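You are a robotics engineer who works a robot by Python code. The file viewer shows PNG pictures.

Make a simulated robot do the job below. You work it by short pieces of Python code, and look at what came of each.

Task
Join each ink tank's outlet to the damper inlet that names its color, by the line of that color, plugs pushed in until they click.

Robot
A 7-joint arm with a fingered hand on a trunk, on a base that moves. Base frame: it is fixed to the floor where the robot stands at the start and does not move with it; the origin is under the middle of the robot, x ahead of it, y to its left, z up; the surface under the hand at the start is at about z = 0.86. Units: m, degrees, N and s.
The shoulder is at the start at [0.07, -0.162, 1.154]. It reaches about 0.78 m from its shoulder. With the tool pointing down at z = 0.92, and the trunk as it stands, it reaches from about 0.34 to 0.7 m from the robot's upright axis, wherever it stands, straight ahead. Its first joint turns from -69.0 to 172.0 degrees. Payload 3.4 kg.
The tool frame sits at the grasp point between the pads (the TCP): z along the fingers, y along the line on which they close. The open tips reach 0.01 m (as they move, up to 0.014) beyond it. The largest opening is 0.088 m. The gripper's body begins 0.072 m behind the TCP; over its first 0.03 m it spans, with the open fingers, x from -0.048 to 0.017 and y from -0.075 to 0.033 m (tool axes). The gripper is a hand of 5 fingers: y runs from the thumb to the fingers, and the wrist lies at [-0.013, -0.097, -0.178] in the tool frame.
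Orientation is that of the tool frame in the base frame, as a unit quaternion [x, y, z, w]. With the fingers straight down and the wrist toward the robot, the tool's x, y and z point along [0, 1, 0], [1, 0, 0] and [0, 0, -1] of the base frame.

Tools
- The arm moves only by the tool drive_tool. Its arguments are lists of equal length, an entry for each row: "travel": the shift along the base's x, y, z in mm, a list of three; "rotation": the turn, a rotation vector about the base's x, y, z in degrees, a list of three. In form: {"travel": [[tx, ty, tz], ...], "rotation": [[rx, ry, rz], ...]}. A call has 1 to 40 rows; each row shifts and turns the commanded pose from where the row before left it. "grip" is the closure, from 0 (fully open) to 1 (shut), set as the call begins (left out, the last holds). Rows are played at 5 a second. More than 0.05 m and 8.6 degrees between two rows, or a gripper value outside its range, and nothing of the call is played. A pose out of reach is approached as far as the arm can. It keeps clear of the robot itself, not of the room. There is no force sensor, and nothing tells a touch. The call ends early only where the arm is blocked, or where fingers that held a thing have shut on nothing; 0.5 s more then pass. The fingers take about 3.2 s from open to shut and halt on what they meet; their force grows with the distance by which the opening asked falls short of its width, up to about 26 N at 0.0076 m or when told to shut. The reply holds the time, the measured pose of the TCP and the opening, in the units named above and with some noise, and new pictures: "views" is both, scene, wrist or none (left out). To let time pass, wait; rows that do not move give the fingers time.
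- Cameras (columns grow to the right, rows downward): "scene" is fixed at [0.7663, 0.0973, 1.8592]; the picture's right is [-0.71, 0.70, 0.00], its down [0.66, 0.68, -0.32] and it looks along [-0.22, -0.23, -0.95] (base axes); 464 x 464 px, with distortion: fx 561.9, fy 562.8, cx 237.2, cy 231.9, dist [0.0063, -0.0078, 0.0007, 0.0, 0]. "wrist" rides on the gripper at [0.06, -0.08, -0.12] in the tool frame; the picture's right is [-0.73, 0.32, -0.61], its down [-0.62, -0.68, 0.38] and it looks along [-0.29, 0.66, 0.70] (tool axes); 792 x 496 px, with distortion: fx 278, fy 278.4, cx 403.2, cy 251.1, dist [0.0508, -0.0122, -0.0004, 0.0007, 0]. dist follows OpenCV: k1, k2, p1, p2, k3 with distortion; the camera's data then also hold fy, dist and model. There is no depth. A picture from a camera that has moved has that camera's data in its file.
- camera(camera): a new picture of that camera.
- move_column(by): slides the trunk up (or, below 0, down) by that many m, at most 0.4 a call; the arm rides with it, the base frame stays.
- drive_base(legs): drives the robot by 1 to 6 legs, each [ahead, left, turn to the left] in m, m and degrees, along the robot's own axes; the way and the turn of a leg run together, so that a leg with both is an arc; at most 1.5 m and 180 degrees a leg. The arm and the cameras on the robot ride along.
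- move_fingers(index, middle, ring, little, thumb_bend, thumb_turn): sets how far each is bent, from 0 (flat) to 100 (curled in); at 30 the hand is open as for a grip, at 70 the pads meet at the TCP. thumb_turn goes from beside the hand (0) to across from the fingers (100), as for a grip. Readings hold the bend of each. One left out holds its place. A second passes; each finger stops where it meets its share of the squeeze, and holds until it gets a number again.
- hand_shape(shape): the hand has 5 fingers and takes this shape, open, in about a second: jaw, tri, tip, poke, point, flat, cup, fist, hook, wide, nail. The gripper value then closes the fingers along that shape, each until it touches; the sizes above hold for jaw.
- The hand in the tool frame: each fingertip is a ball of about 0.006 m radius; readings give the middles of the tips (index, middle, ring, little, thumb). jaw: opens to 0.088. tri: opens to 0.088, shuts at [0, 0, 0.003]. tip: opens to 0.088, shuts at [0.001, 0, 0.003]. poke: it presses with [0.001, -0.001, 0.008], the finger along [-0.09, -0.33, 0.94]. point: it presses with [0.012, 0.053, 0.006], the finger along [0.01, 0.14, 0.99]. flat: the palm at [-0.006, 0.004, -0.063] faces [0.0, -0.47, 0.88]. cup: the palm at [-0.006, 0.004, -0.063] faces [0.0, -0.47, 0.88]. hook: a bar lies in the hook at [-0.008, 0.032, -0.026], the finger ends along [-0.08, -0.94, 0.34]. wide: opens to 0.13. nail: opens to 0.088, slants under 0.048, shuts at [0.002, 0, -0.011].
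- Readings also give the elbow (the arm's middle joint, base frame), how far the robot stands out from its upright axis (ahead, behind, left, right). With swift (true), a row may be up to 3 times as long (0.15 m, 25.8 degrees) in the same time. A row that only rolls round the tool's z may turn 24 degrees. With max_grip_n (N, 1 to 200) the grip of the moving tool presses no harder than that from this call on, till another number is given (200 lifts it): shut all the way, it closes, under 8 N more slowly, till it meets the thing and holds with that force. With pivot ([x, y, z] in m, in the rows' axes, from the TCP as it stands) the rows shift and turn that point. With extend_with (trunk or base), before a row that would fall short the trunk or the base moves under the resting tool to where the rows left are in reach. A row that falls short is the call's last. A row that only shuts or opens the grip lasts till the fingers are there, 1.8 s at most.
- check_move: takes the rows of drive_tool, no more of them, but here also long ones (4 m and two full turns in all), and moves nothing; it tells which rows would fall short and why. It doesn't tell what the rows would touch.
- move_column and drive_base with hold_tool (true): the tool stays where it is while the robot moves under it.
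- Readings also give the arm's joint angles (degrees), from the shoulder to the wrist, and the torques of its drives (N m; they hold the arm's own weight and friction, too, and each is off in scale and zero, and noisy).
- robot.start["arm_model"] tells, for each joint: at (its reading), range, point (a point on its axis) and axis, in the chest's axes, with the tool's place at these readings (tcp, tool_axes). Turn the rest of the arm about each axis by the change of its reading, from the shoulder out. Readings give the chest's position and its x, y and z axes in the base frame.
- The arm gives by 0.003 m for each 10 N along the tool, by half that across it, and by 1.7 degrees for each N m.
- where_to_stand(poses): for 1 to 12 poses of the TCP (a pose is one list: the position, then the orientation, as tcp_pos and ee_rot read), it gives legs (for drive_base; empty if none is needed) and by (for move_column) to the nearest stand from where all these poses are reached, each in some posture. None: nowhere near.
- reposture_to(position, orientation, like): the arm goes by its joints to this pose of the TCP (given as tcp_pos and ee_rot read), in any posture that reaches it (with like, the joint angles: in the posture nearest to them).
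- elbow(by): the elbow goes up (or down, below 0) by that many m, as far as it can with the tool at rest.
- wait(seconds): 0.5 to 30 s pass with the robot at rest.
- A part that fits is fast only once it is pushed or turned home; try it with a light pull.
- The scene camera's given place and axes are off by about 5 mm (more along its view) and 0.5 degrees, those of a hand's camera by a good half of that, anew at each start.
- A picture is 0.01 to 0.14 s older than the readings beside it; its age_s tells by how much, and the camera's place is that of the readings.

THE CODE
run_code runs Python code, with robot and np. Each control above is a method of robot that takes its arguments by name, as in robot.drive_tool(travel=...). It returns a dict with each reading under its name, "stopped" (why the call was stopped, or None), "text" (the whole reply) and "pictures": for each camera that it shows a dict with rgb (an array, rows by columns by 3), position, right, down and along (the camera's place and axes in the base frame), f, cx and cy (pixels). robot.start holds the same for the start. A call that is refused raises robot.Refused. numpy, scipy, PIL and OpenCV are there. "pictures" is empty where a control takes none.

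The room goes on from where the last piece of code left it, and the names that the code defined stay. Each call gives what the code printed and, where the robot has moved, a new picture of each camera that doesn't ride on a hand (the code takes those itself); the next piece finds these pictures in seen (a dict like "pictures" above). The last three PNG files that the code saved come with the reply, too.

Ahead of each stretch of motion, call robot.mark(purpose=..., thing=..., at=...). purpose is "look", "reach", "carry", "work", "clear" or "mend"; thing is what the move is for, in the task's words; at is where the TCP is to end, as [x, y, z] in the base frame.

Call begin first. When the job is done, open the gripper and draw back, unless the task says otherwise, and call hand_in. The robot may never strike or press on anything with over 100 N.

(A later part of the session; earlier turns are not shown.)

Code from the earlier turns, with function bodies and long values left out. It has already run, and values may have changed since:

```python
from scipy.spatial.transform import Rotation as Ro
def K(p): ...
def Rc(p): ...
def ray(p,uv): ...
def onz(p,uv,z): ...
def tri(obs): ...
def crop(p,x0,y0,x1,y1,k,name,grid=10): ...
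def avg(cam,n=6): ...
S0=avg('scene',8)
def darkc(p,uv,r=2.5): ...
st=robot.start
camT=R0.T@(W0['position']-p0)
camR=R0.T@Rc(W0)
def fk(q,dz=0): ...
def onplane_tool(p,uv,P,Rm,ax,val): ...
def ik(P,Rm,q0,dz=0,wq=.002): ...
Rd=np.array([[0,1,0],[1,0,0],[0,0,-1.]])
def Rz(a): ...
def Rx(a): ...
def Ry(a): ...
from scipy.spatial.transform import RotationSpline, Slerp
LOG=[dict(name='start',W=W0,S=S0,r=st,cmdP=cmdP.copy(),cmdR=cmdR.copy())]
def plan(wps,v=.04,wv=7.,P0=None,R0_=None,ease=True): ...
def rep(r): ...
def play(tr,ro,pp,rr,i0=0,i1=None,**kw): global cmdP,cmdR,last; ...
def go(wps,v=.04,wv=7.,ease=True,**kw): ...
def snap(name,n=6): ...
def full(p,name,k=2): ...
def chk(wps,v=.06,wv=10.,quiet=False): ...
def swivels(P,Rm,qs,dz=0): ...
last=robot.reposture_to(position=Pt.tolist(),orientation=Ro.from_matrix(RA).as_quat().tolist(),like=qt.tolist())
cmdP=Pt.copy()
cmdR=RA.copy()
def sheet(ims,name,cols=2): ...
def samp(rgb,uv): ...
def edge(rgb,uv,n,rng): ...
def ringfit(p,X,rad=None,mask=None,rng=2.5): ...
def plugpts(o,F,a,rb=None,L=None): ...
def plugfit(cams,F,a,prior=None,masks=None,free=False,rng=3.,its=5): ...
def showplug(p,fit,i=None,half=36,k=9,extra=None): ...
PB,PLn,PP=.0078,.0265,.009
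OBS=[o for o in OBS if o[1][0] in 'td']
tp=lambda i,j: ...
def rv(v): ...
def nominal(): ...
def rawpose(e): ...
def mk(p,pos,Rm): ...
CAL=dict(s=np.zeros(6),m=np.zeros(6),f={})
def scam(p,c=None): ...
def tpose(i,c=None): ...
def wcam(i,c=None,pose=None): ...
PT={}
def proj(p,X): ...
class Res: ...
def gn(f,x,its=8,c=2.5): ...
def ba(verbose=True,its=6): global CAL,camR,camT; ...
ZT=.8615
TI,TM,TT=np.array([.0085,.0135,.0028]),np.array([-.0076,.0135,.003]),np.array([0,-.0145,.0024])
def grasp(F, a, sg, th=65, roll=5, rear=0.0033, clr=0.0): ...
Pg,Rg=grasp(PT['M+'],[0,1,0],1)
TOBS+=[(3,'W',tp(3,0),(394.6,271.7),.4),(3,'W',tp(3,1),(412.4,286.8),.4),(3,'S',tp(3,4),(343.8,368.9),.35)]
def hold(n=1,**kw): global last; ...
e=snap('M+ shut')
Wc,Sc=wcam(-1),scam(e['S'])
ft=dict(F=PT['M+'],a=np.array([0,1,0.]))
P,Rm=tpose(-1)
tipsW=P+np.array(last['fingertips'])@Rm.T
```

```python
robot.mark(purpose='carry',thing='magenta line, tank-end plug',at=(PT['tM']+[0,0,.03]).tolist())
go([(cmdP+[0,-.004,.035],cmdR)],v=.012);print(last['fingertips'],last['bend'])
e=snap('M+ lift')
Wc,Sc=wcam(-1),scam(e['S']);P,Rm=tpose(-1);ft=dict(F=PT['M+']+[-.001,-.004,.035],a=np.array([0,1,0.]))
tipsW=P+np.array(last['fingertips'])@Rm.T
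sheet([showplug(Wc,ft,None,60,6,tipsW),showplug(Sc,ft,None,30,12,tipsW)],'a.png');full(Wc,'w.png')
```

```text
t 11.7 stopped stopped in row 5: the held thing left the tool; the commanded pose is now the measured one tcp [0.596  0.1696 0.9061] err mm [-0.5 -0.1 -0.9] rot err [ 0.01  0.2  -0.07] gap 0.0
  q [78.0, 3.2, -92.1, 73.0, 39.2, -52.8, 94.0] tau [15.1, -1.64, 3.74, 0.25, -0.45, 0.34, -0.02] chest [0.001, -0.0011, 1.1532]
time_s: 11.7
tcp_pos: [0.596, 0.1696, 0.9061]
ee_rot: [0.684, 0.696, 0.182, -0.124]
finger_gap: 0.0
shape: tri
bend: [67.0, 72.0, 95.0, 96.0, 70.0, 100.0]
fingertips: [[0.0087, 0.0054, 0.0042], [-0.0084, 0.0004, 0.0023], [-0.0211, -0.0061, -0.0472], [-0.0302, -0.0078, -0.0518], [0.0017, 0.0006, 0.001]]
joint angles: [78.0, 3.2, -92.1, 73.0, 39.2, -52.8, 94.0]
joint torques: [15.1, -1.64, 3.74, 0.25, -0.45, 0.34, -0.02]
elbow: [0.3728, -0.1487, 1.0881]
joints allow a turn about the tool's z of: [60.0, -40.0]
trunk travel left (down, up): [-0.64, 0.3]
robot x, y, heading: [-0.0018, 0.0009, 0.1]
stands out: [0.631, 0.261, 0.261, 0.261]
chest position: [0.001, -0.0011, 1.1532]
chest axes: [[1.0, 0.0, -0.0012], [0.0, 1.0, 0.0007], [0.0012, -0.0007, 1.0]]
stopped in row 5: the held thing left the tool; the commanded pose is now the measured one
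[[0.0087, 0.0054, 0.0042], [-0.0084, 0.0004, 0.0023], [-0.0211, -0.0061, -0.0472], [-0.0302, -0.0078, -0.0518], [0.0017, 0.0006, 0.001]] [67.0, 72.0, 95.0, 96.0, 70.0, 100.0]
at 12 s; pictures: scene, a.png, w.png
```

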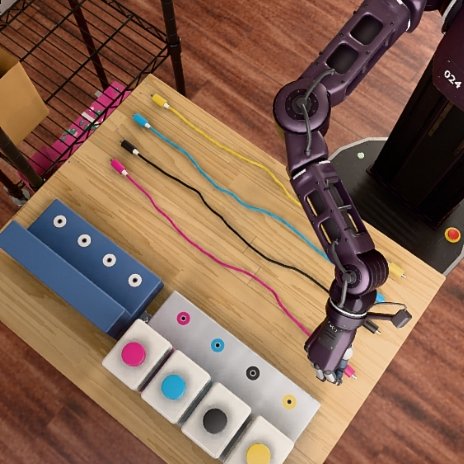

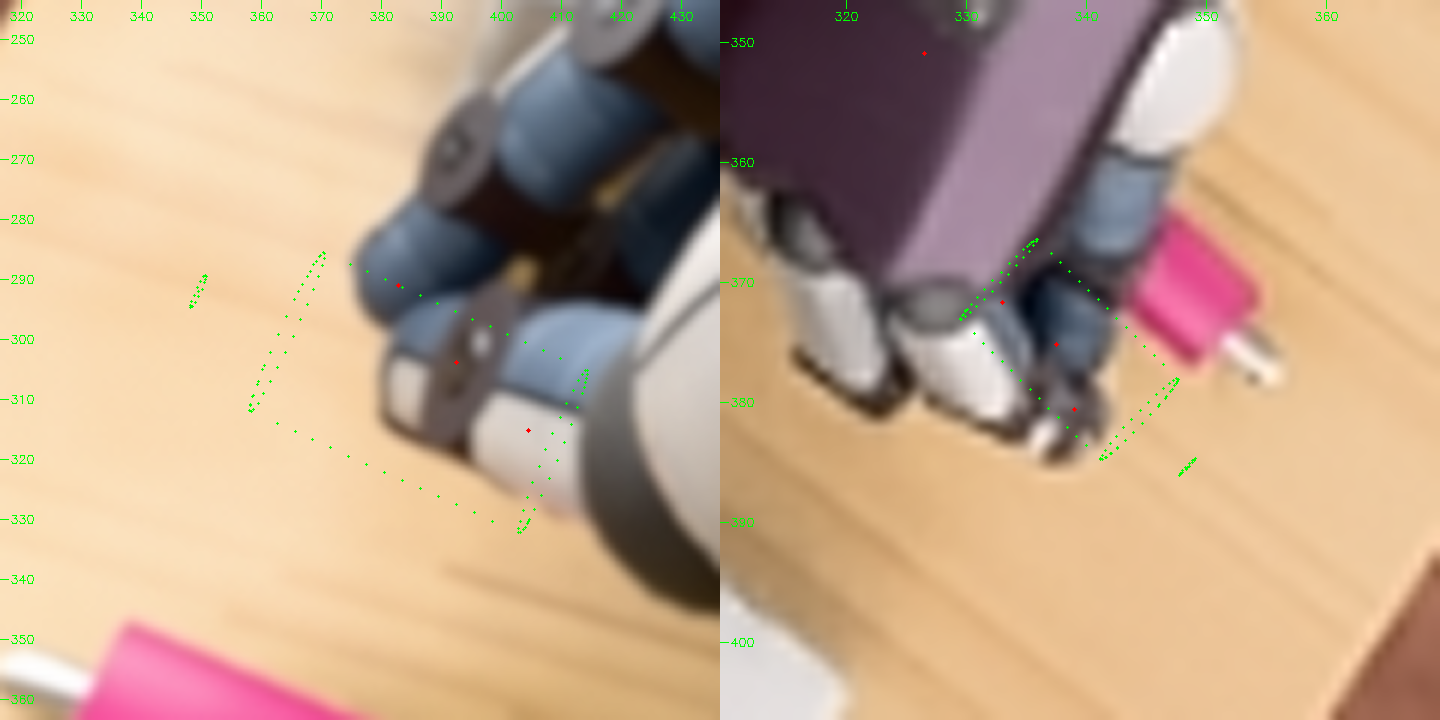

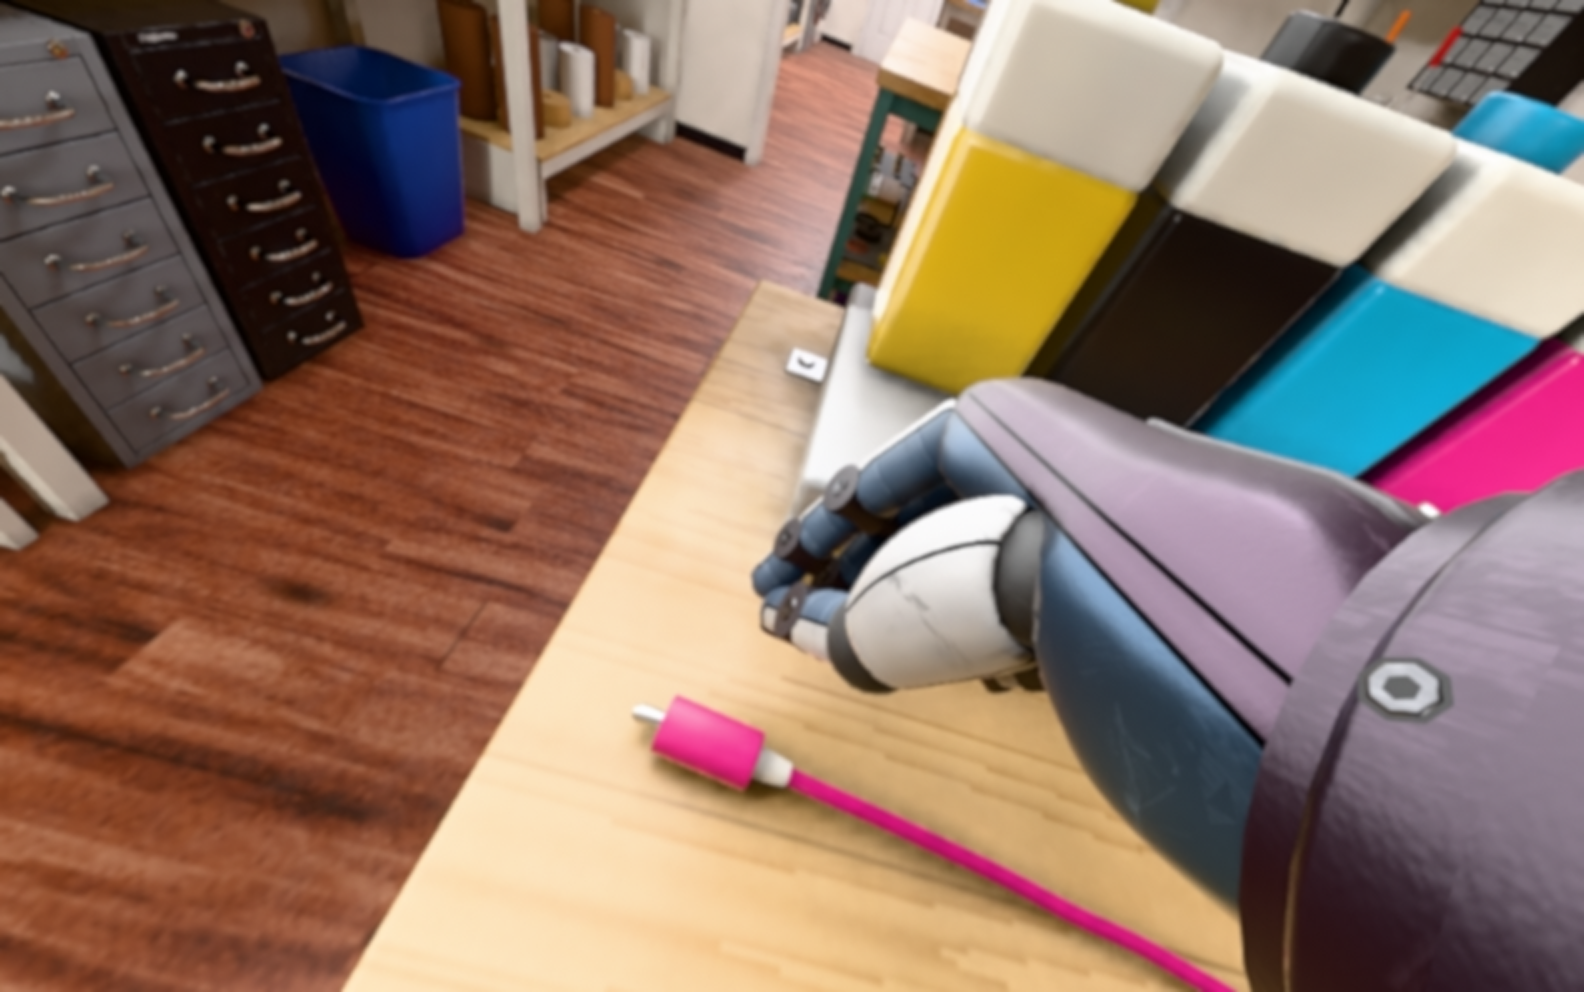

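```python
Wc,Sc=wcam(5),scam(LOG[5]['S'])
F=onz(Wc,(332.5,361),.868);a=F-onz(Wc,(376,379),.868)
flat=lambda z,w_=1e4:(lambda F,a:np.array([(F[2]-z)*w_,a[2]*300]))
f1=plugfit([Wc],F,a,prior=flat(.868),free=True);print({k:v for k,v in f1.items() if k!='ms'})
f2=plugfit([Sc],f1['F'],f1['a'],prior=lambda F,a:np.r_[(F[2]-.868)*1e4,(a-f1['a'])*300],masks=[lambda P,uv,kd:(P-f1['F'])@f1['a']>-.009]);print(f2['F'])
OBS+=[(5,'Mb+',proj(Wc,f1['F'])[0],.25),(-1,'Mb+',proj(Sc,f2['F'])[0],.25)]
ba(True,4)
sheet([showplug(Wc,f1,0,60,6),showplug(Sc,f2,0,30,12)],'a.png')
for i in (3,4):
    Wc,Sc=wcam(i),scam(LOG[i]['S']);P,Rm=tpose(i);T=P+np.array(LOG[i]['r']['fingertips'])[[0,1,4]]@Rm.T
    ft=plugfit([Wc,Sc],PT['M+']+[-.001*(i-3),0,0],[0,1,0],prior=flat(PT['M+'][2],3e2),masks=[lambda P,uv,kd:(uv[:,1]<308)|(uv[:,0]<372),lambda P,uv,kd:P[:,1]>.186]);print(ft['F'],ft['a']);print(T)
    d=T-ft['F'];d-=np.outer(d@ft['a'],ft['a']);print(d*1000,np.linalg.norm(d,axis=1)*1000)
```

```text
{'F': array([0.5718, 0.1906, 0.868 ]), 'a': array([-0.0258,  0.9997, -0.    ]), 'rb': np.float64(0.0080388131813581), 'L': np.float64(0.02772279594113851), 'rms': np.float64(0.4489308347104186)}
[0.5712 0.191  0.868 ]
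chi2 71 80 scene [ 3.52  1.16 13.74  0.42  0.17 -0.15] mount [ 0.03  2.83  2.35  0.06 -0.13  0.14] +- [0.39 0.52 0.44 0.13 0.09 0.12]
C+ [0.4348 0.1439 0.8672] [0.48 0.49 0.72]
C- [ 0.5055 -0.4529  0.8673] [1.12 1.   0.69]
K+ [0.4836 0.1702 0.8673] [0.45 0.46 0.67]
K- [ 0.5624 -0.4251  0.8673] [1.17 1.06 0.65]
M+ [0.5967 0.1913 0.8673] [0.47 0.32 0.63]
M- [ 0.6014 -0.4095  0.8674] [1.09 1.05 0.65]
Mb+ [0.5715 0.1908 0.8674] [0.44 0.35 0.67]
Y+ [0.3724 0.1359 0.8674] [0.74 0.68 0.7 ]
Y- [ 0.4481 -0.4605  0.8674] [1.13 1.04 0.72]
dC [ 0.7566 -0.3668  0.9049] [0.99 0.75 0.76]
dK [ 0.7318 -0.1883  0.9049] [0.7  0.49 0.76]
dM [ 0.7484 -0.3073  0.9049] [0.88 0.65 0.76]
dY [ 0.7401 -0.2478  0.9049] [0.79 0.56 0.76]
tC [ 0.7061 -0.0048  0.905 ] [0.49 0.33 0.68]
tK [0.6958 0.0696 0.905 ] [0.43 0.31 0.68]
tM [ 0.7165 -0.0793  0.905 ] [0.58 0.38 0.68]
tY [0.6854 0.144  0.905 ] [0.43 0.33 0.68]
screw [ 0.0022  0.0016 -0.0985] [2.01 1.4  3.98]
0 [ 0.17 -0.31  0.15  0.08 -0.12 -0.02]
1 [-0.47  0.55 -0.49 -0.11  0.14  0.02]
2 [ 0.24 -0.37 -0.09  0.    0.01 -0.01]
3 [ 0.23  0.05  0.48  0.01 -0.   -0.01]
5 [-0.22  0.1  -0.07  0.    0.01  0.  ]
res (3, 'W') [-0.2  3.1]
[0.594  0.1908 0.8711] [-0.0151  0.9999 -0.0002]
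[[0.6155 0.1825 0.8733]
 [0.6164 0.1699 0.8673]
 [0.5758 0.1759 0.868 ]]
[[ 21.3841   0.3233   2.1051]
 [ 22.0833   0.3328  -3.8274]
 [-18.4146  -0.2786  -3.106 ]] [21.4898 22.415  18.6768]
[0.5943 0.1911 0.869 ] [-0.0009  1.     -0.0002]
[[0.6035 0.1836 0.8738]
 [0.6064 0.1685 0.8674]
 [0.5845 0.1756 0.8697]]
[[ 9.2492  0.0094  4.7273]
 [12.0739  0.011  -1.6627]
 [-9.7912 -0.009   0.6969]] [10.3873 12.1879  9.816 ]
at 12 s; pictures: a.png
```

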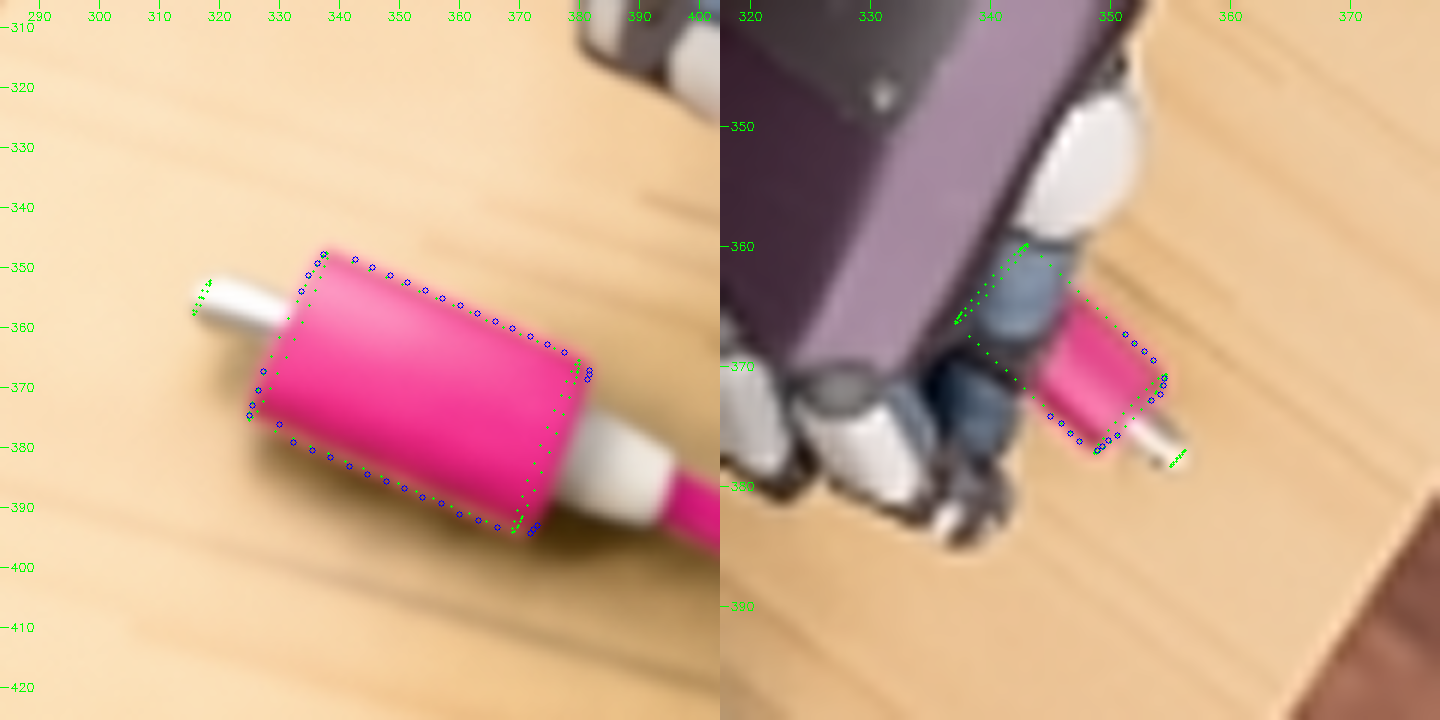

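```python
PB,PLn=.008,.027;ZT=.8595
TI,TM,TT=np.array([.0085,.0115,.0033]),np.array([-.008,.0115,.003]),np.array([0,-.0115,.0022])
Pg,Rg=grasp(PT['Mb+'],f1['a'],1,th=73,roll=3,rear=.004,clr=-.0003);print(Pg,Pg+np.array([TI,TM,TT])@Rg.T)
robot.mark(purpose='mend',thing='magenta line, tank-end plug',at=Pg.tolist())
go([(Pg+[.003,0,.028],Rg),(Pg+[0,0,.015],Rg),(Pg,Rg)],v=.008,grip=.66,max_grip_n=15)
def view(ft,name='a.png'):
    e=LOG[-1];Wc,Sc=wcam(-1),scam(e['S']);P,Rm=tpose(-1);T=P+np.array(e['r']['fingertips'])[[0,1,4]]@Rm.T
    has='ms' in ft and len(ft['ms'])==2
    sheet([showplug(Wc,ft,0 if has else None,60,6,T),showplug(Sc,ft,1 if has else None,30,12,T)],name);return T
e=snap('M+ at2');print(last['fingertips'],last['bend']);print(view(dict(F=PT['Mb+'],a=f1['a'])))
```

```text
[0.5719 0.1745 0.8696] [[0.5832 0.1839 0.8695]
 [0.5839 0.1681 0.865 ]
 [0.5606 0.1749 0.8669]]
t 13.8 stopped None tcp [0.5714 0.175  0.8717] err mm [-0.5  0.5  2.1] rot err [-0.03 -0.23 -0.16] gap 0.0294
  q [76.3, -0.6, -95.1, 72.1, 38.7, -58.6, 92.3] tau [12.13, -1.85, 2.89, -0.29, -0.32, 0.09, -0.04] chest [0.0005, -0.0009, 1.1533]
[[0.0068, 0.0211, 0.0033], [-0.0076, 0.0213, 0.0025], [-0.0205, -0.0062, -0.0452], [-0.0298, -0.006, -0.0519], [0.0003, -0.021, 0.0022]] [57.0, 57.0, 95.0, 96.0, 56.0, 100.0]
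[[0.5926 0.1834 0.8719]
 [0.5933 0.1695 0.8685]
 [0.5508 0.1759 0.8688]]
at 14 s; pictures: scene, a.png
```

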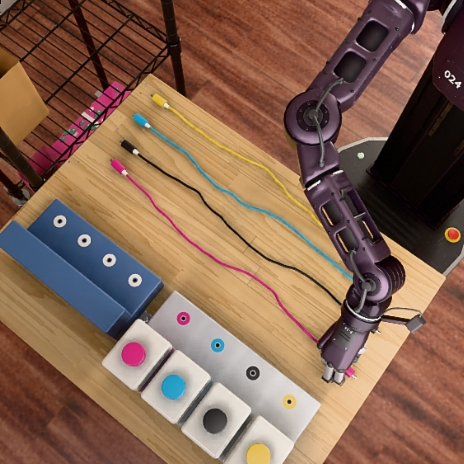

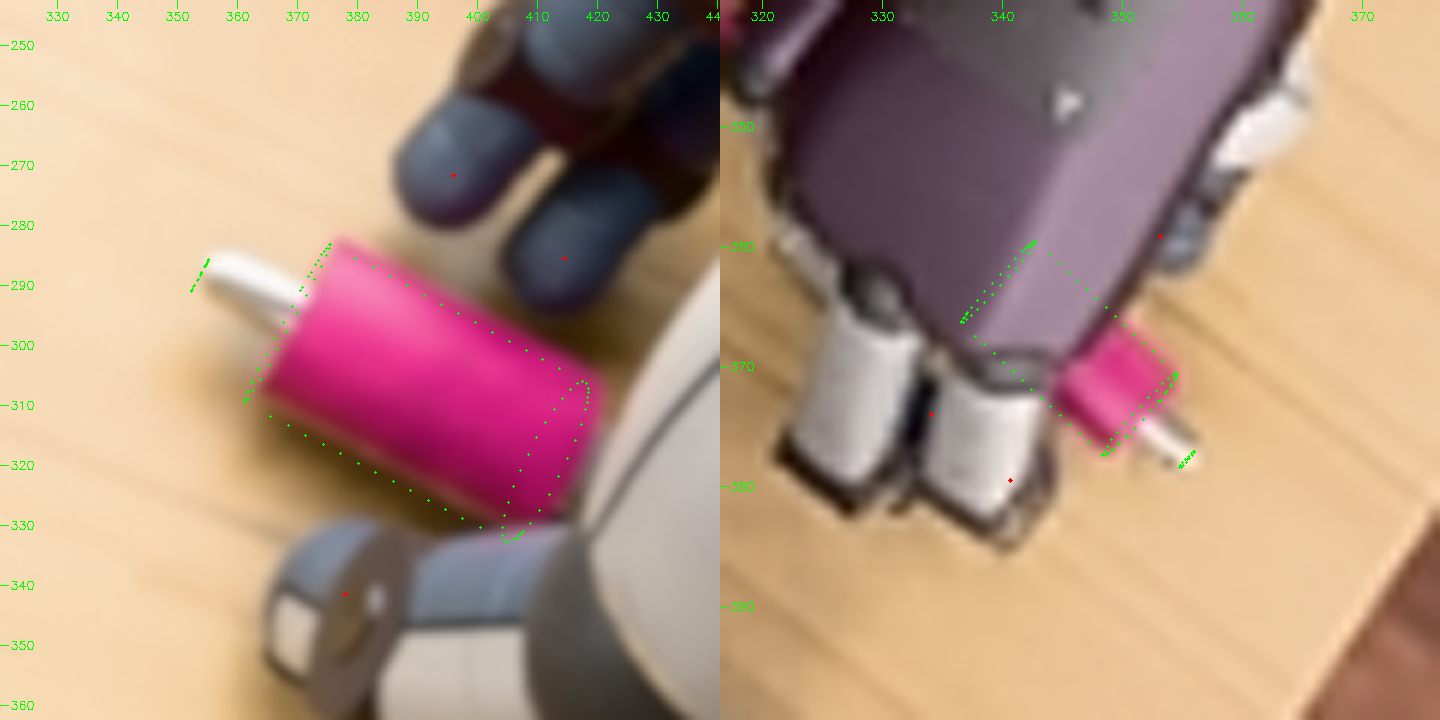

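```python
def poses(i):
    e=LOG[i];P=np.array(e['r']['tcp_pos']);Rm=Ro.from_quat(e['r']['ee_rot']).as_matrix()
    R2=Rc(e['W'])@camR.T;P2=e['W']['position']-R2@camT
    Pf,Rf,_,_=fk(e['r']['joint angles']);C0=np.array(st['chest axes']).T;C=np.array(e['r']['chest axes']).T
    Pf=C@C0.T@(Pf-st['chest position'])+e['r']['chest position']
    print(e['name'],'read-cmd',((P-e['cmdP'])*1000).round(1),'cam-cmd',((P2-e['cmdP'])*1000).round(1),'fk-cmd',((Pf-e['cmdP'])*1000).round(1),'rot',np.degrees(Ro.from_matrix(Rm@e['cmdR'].T).as_rotvec()).round(2),np.degrees(Ro.from_matrix(R2@e['cmdR'].T).as_rotvec()).round(2),np.degrees(Ro.from_matrix(C@C0.T@Rf@e['cmdR'].T).as_rotvec()).round(2))
for i in range(len(LOG)):poses(i)
for i,F0,a0,m in[(2,PT['M+'],[0,1,0],None),(3,PT['M+'],[0,1,0],lambda P,uv,kd:(uv[:,1]<323)&(kd!='r')),(5,PT['Mb+'],f1['a'],None),(6,PT['Mb+']+[0,-.001,.001],f1['a'],lambda P,uv,kd:(uv[:,1]<326)&(kd!='r'))]:
    Wc=wcam(i);ft=plugfit([Wc],F0,a0,prior=flat(.8673),masks=[m],free=True);P,Rm=tpose(i)
    print(i,ft['F'],ft['a'],ft['rb'],ft['L'])
Wc=wcam(6);sheet([showplug(Wc,ft,0,60,6),crop(LOG[6]['S'],320,330,380,390,12,None)],'a.png')
```

```text
start read-cmd [0. 0. 0.] cam-cmd [-0.8 -0.5 -0. ] fk-cmd [-1.2  3.9  0.9] rot [0.08 0.08 0.  ] [-0.01  0.04 -0.1 ] [-0.06  0.04  0.02]
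way1 read-cmd [1.3 2.6 0.8] cam-cmd [1.5 2.  1.1] fk-cmd [-0.2  4.7  0.3] rot [-0.26  0.16 -0.33] [-0.12  0.28 -0.26] [-0.24  0.31 -0.22]
way2 read-cmd [-0.3  0.  -0.3] cam-cmd [ 0.1 -0.3 -0.9] fk-cmd [-0.7  1.8 -0.5] rot [-0.01 -0.09 -0.1 ] [ 0.07 -0.09 -0.18] [-0.02 -0.13 -0.1 ]
M+ at read-cmd [-0.8  0.3 -0.5] cam-cmd [-1.6  1.1 -0.7] fk-cmd [-2.6  2.2  0.4] rot [-0.15  0.2  -0.07] [-0.09  0.19 -0.02] [-0.11  0.19  0.04]
M+ shut read-cmd [-1.7  1.1  0.4] cam-cmd [-1.6  0.6  0.4] fk-cmd [-2.3  1.7  0.6] rot [ 0.01  0.2  -0.07] [-0.05  0.17 -0.01] [-0.21  0.12  0.02]
M+ lift read-cmd [0. 0. 0.] cam-cmd [0.9 1.  0.8] fk-cmd [-0.3  2.   1. ] rot [0. 0. 0.] [-0.15 -0.06 -0.03] [-0.21 -0.11  0.04]
M+ at2 read-cmd [-0.5  0.5  2.1] cam-cmd [-0.1  1.4  2.6] fk-cmd [-1.9  3.1  1.6] rot [-0.03 -0.23 -0.16] [-0.07 -0.09 -0.05] [-0.13 -0.21  0.12]
2 [0.5966 0.1913 0.8673] [-0.0001  1.     -0.0001] 0.007800256924314101 0.02742106047059676
3 [0.5967 0.1913 0.8673] [-0.0208  0.9998 -0.0001] 0.008031977587092976 0.11898655705293809
5 [0.5716 0.1908 0.8673] [-0.0255  0.9997 -0.    ] 0.008070464532284645 0.027829170462818676
6 [0.572  0.1898 0.8673] [-0.0712  0.9975 -0.0002] 0.008159680037865264 0.13178819977977177
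at 14 s; pictures: a.png
```

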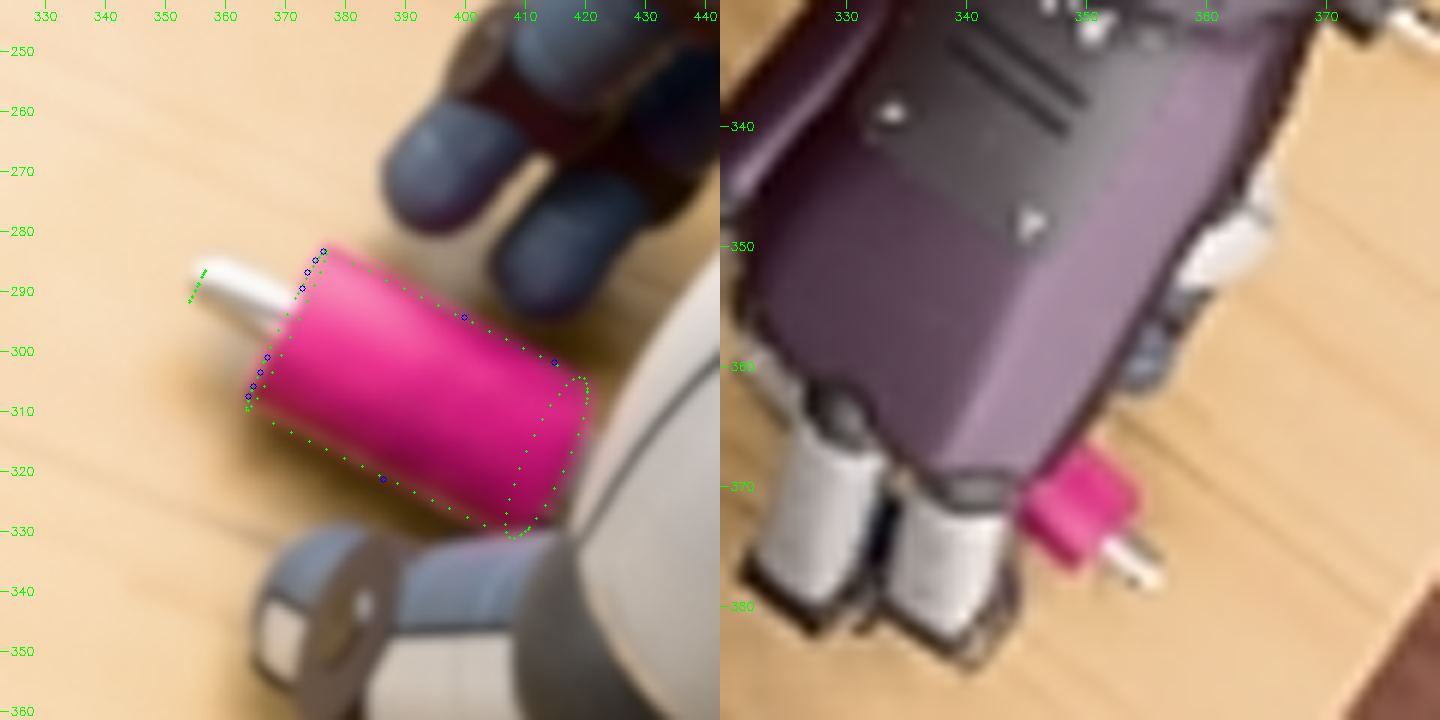

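```python
go([(cmdP+[0,0,.0012],cmdR)],ease=False,grip=1.,max_grip_n=15);print(last['fingertips'],last['bend'])
e=snap('M+ shut2');print(view(dict(F=PT['Mb+'],a=f1['a'])))
```

```text
t 14.5 stopped None tcp [0.5724 0.1753 0.8711] err mm [0.5 0.8 0.3] rot err [-0.03 -0.25 -0.  ] gap 0.0192
  q [76.4, -0.6, -95.0, 72.0, 38.8, -58.7, 92.2] tau [13.16, -2.23, 3.22, 0.83, -0.24, 0.09, 0.04] chest [0.0008, -0.001, 1.1532]
[[0.0071, 0.0142, 0.0028], [-0.0074, 0.0153, 0.0035], [-0.0205, -0.0062, -0.0452], [-0.0298, -0.006, -0.0519], [-0.0007, -0.0155, 0.0015]] [63.0, 62.0, 95.0, 96.0, 61.0, 100.0]
[[0.5868 0.1832 0.8712]
 [0.5885 0.1696 0.8663]
 [0.5574 0.1746 0.8685]]
at 15 s; pictures: scene, a.png
```

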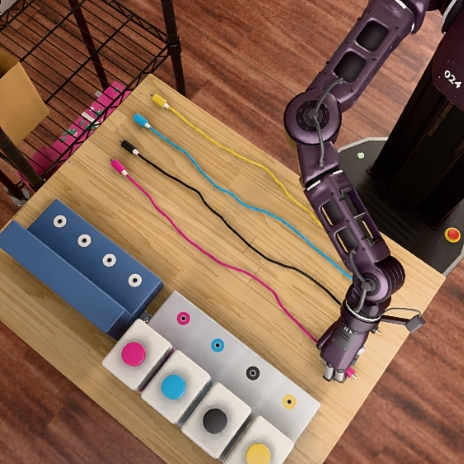

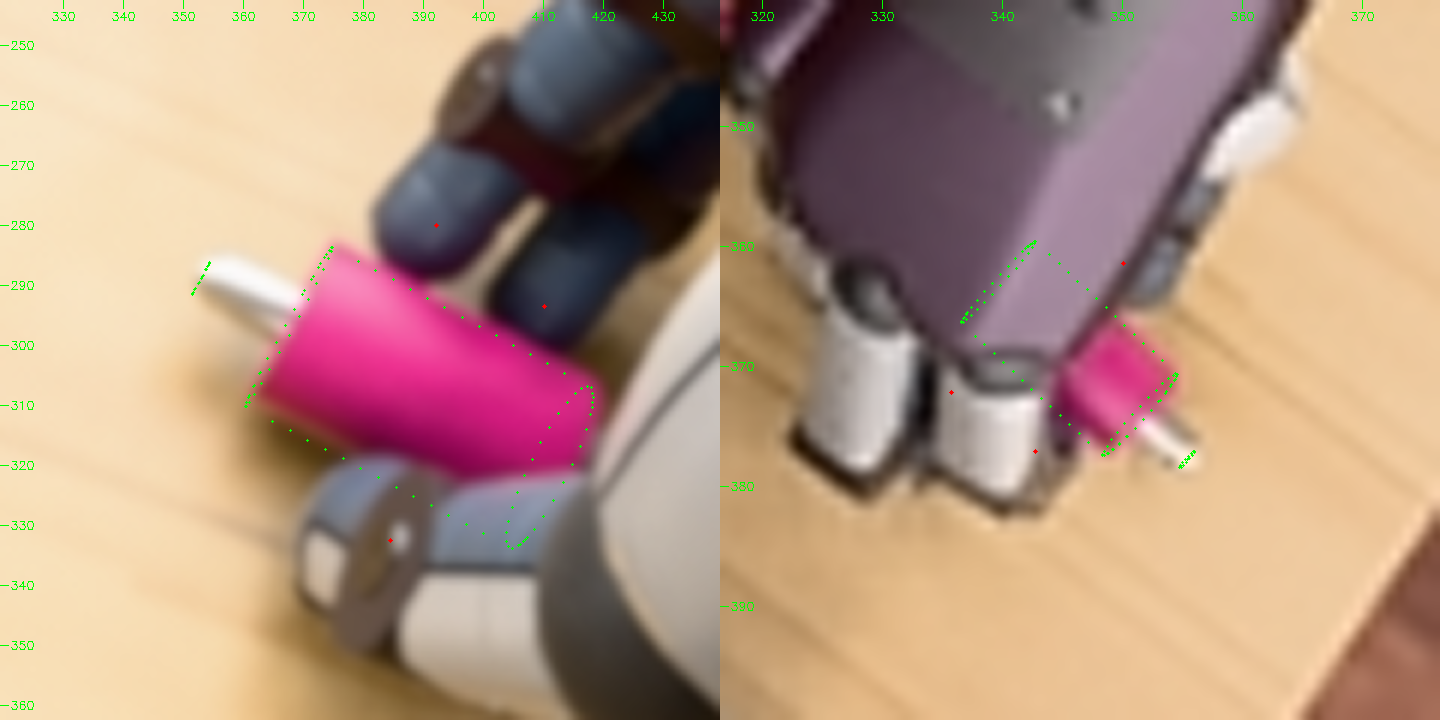

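```python
hold(1,grip=1.)
e=snap('M+ shut3');print(view(dict(F=PT['Mb+'],a=f1['a'])))
```

```text
t 15.3 stopped None tcp [0.5719 0.1759 0.8712] err mm [-0.   1.4  0.4] rot err [ 0.05 -0.17  0.01] gap 0.012
  q [76.4, -0.6, -95.1, 72.0, 38.8, -58.7, 92.2] tau [13.04, -1.52, 3.35, 0.26, -0.33, 0.18, -0.01] chest [0.0007, -0.0009, 1.1532]
   [[0.0076, 0.0103, 0.0037], [-0.0068, 0.0108, 0.0026], [-0.021, -0.0065, -0.0489], [-0.0314, -0.0058, -0.0546], [-0.0002, -0.0135, 0.0021]] [66.0, 66.0, 97.0, 98.0, 63.0, 100.0]
[[0.5825 0.1844 0.8701]
 [0.5835 0.1703 0.867 ]
 [0.5589 0.1759 0.8681]]
at 15 s; pictures: scene, a.png
```

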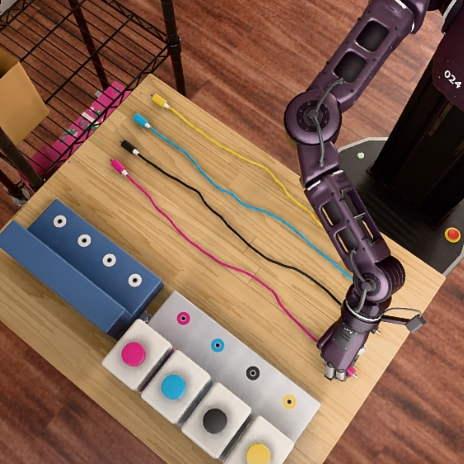

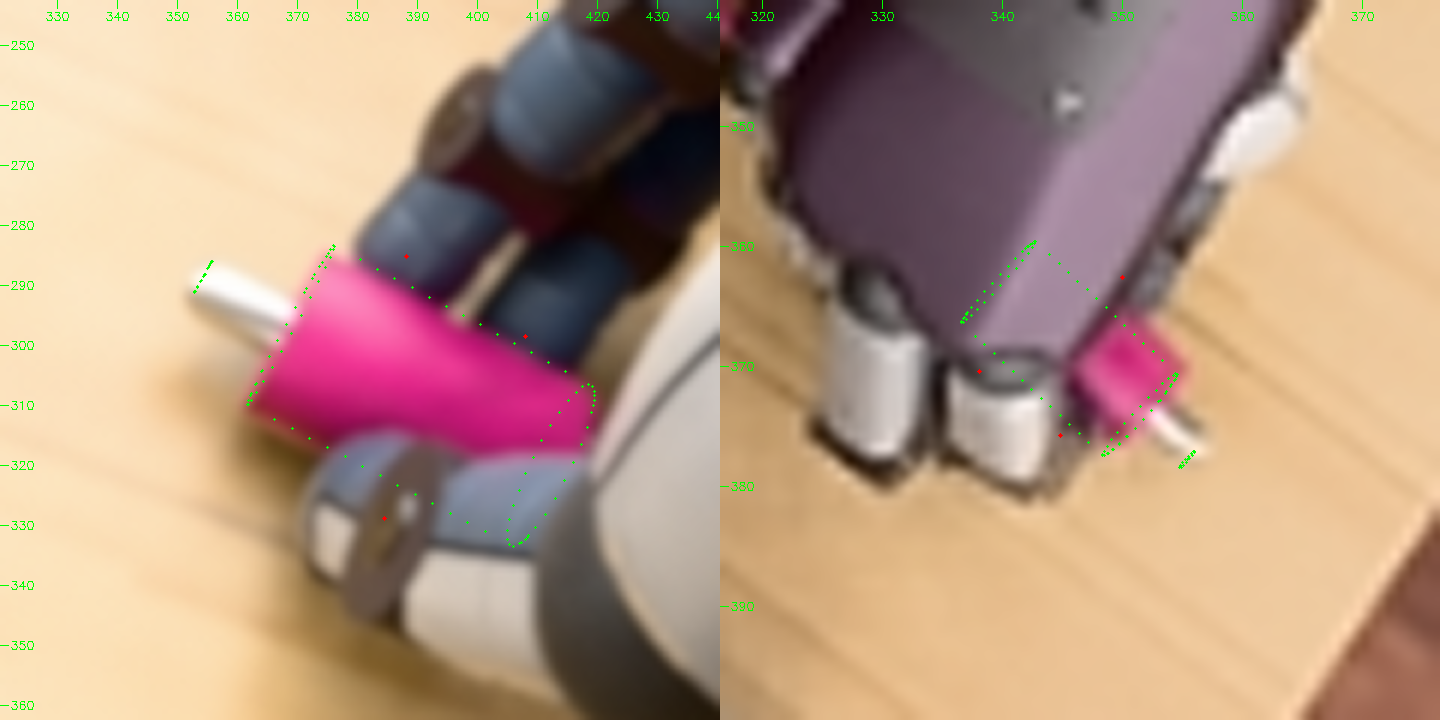

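```python
robot.mark(purpose='carry',thing='magenta line, tank-end plug',at=(PT['tM']+[0,0,.03]).tolist())
P7,R7=tpose(-1);Ft=R7.T@(PT['Mb+']+[-.0015,0,0]-P7);at=R7.T@f1['a']
go([(cmdP+[0,-.001,.016],cmdR)],v=.008,ease=False);print(last['fingertips'],last['bend'])
e=snap('M+ lift2');P,Rm=tpose(-1);print(view(dict(F=P+Rm@Ft,a=Rm@at)))
sheet([crop(LOG[i]['W'],330,250,450,370,6,None) for i in(-2,-1)],'b.png')
```

```text
t 16.4 stopped None tcp [0.5731 0.1745 0.8869] err mm [1.2 1.  0.1] rot err [ 0.05 -0.17  0.01] gap 0.0116
  q [78.7, -0.1, -95.1, 73.5, 41.0, -59.6, 92.3] tau [14.62, -1.58, 3.95, -0.3, -0.53, 0.34, -0.02] chest [0.0009, -0.0009, 1.153]
[[0.0075, 0.0101, 0.0031], [-0.0068, 0.0108, 0.0026], [-0.0212, -0.0052, -0.054], [-0.0301, -0.006, -0.0573], [-0.0002, -0.0135, 0.0021]] [66.0, 66.0, 100.0, 100.0, 63.0, 100.0]
[[0.5828 0.1832 0.8865]
 [0.584  0.1694 0.8828]
 [0.5595 0.1749 0.8839]]
at 16 s; pictures: scene, a.png, b.png
```

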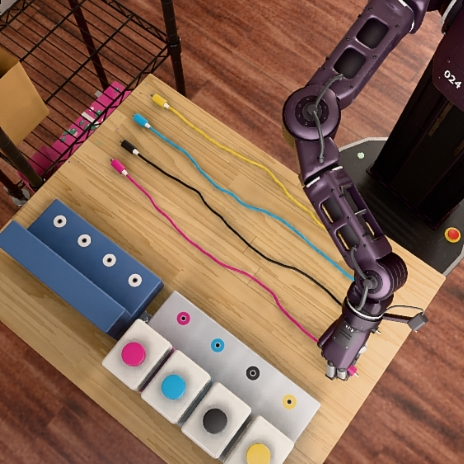

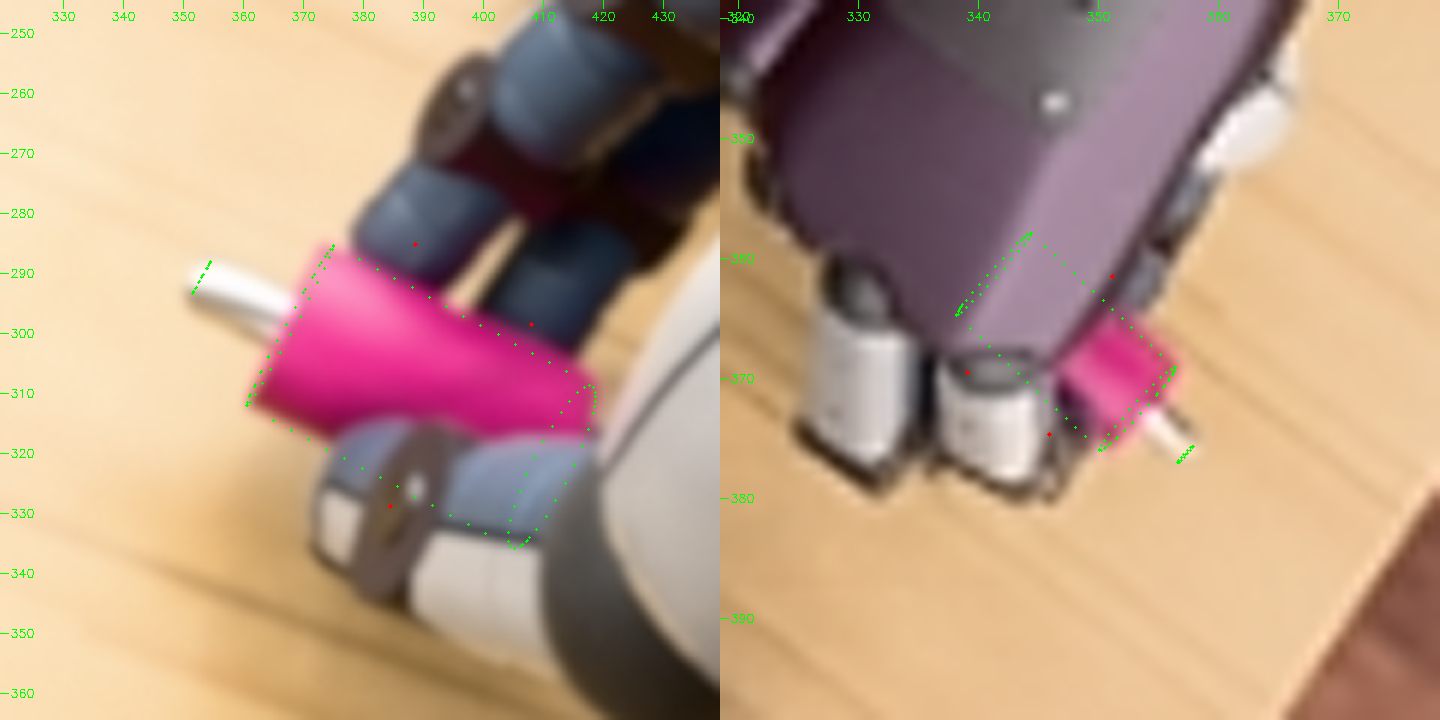

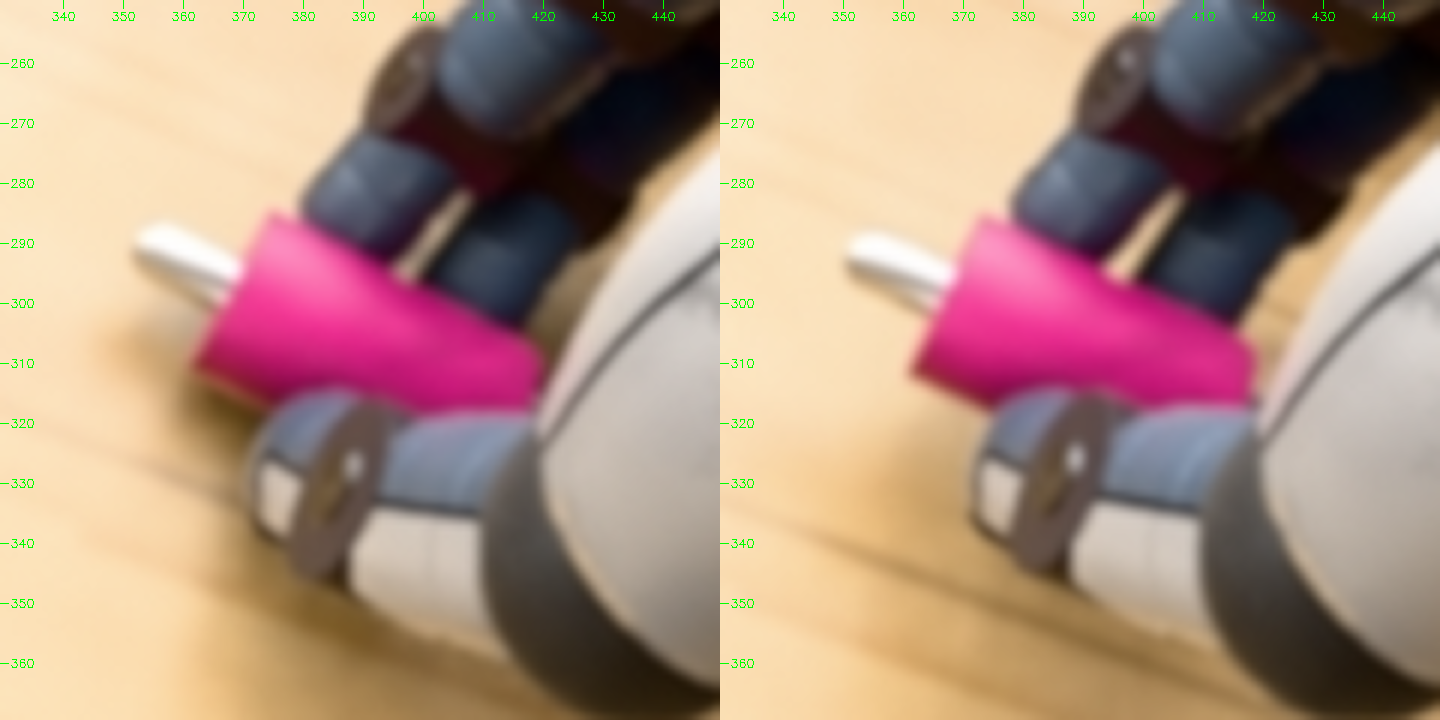

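```python
def upright(at,psi,sg):
    th=np.degrees(np.arctan2(abs(at[0]),at[2]));Rm=Rz(psi)@Rx(-sg*th)@Rd
    return align(Rm@at)@Rm
def align(a,b=np.array([0,0,-1.])):
    c=np.cross(a,b);n=np.linalg.norm(c)
    return np.eye(3) if n<1e-9 else Ro.from_rotvec(c/n*np.arctan2(n,a@b)).as_matrix()
print(Ft,at)
Ri=upright(at,75,1);Sx=np.r_[PT['tM'][:2],.906]
Ph=Sx+[0,0,.028+PP]-Ri@Ft
Rmid=Slerp([0,1],Ro.from_matrix([cmdR,Ri]))([.15,.7]).as_matrix()
wps=[([.59,.14,.94],Rmid[0]),([.672,-.01,.975],Rmid[1]),(Ph,Ri)]
chk(wps+[(Ph-[0,0,.04],Ri)])
PL=plan(wps,v=.035,wv=8);print(len(PL[0]))
play(*PL);print(last['fingertips'],last['bend'])
e=snap('M+ hover');P,Rm=tpose(-1);print(view(dict(F=P+Rm@Ft,a=Rm@at)));full(e['W'],'w.png')
```

```text
[ 0.0134 -0.0021  0.0076] [ 0.9568 -0.0002  0.2909]
12 every row is in reach
16
t 20.2 stopped None tcp [ 0.7154 -0.0757  0.9592] err mm [1.6 0.7 1.2] rot err [-0.11  0.08 -0.1 ] gap 0.0107
  q [90.6, 27.8, -118.7, 79.0, -18.4, -28.4, 44.5] tau [15.26, -0.99, 3.63, -1.15, -0.33, -0.45, 0.0] chest [0.0018, -0.0015, 1.1548]
[[0.0076, 0.0094, 0.0036], [-0.0068, 0.0108, 0.0026], [-0.0206, -0.0039, -0.0551], [-0.03, -0.0051, -0.0588], [0.0008, -0.0127, 0.0015]] [66.0, 66.0, 100.0, 100.0, 63.0, 100.0]
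[[ 0.7181 -0.0669  0.9507]
 [ 0.7216 -0.0664  0.9648]
 [ 0.7123 -0.0882  0.9578]]
at 20 s; pictures: scene, a.png, w.png
```

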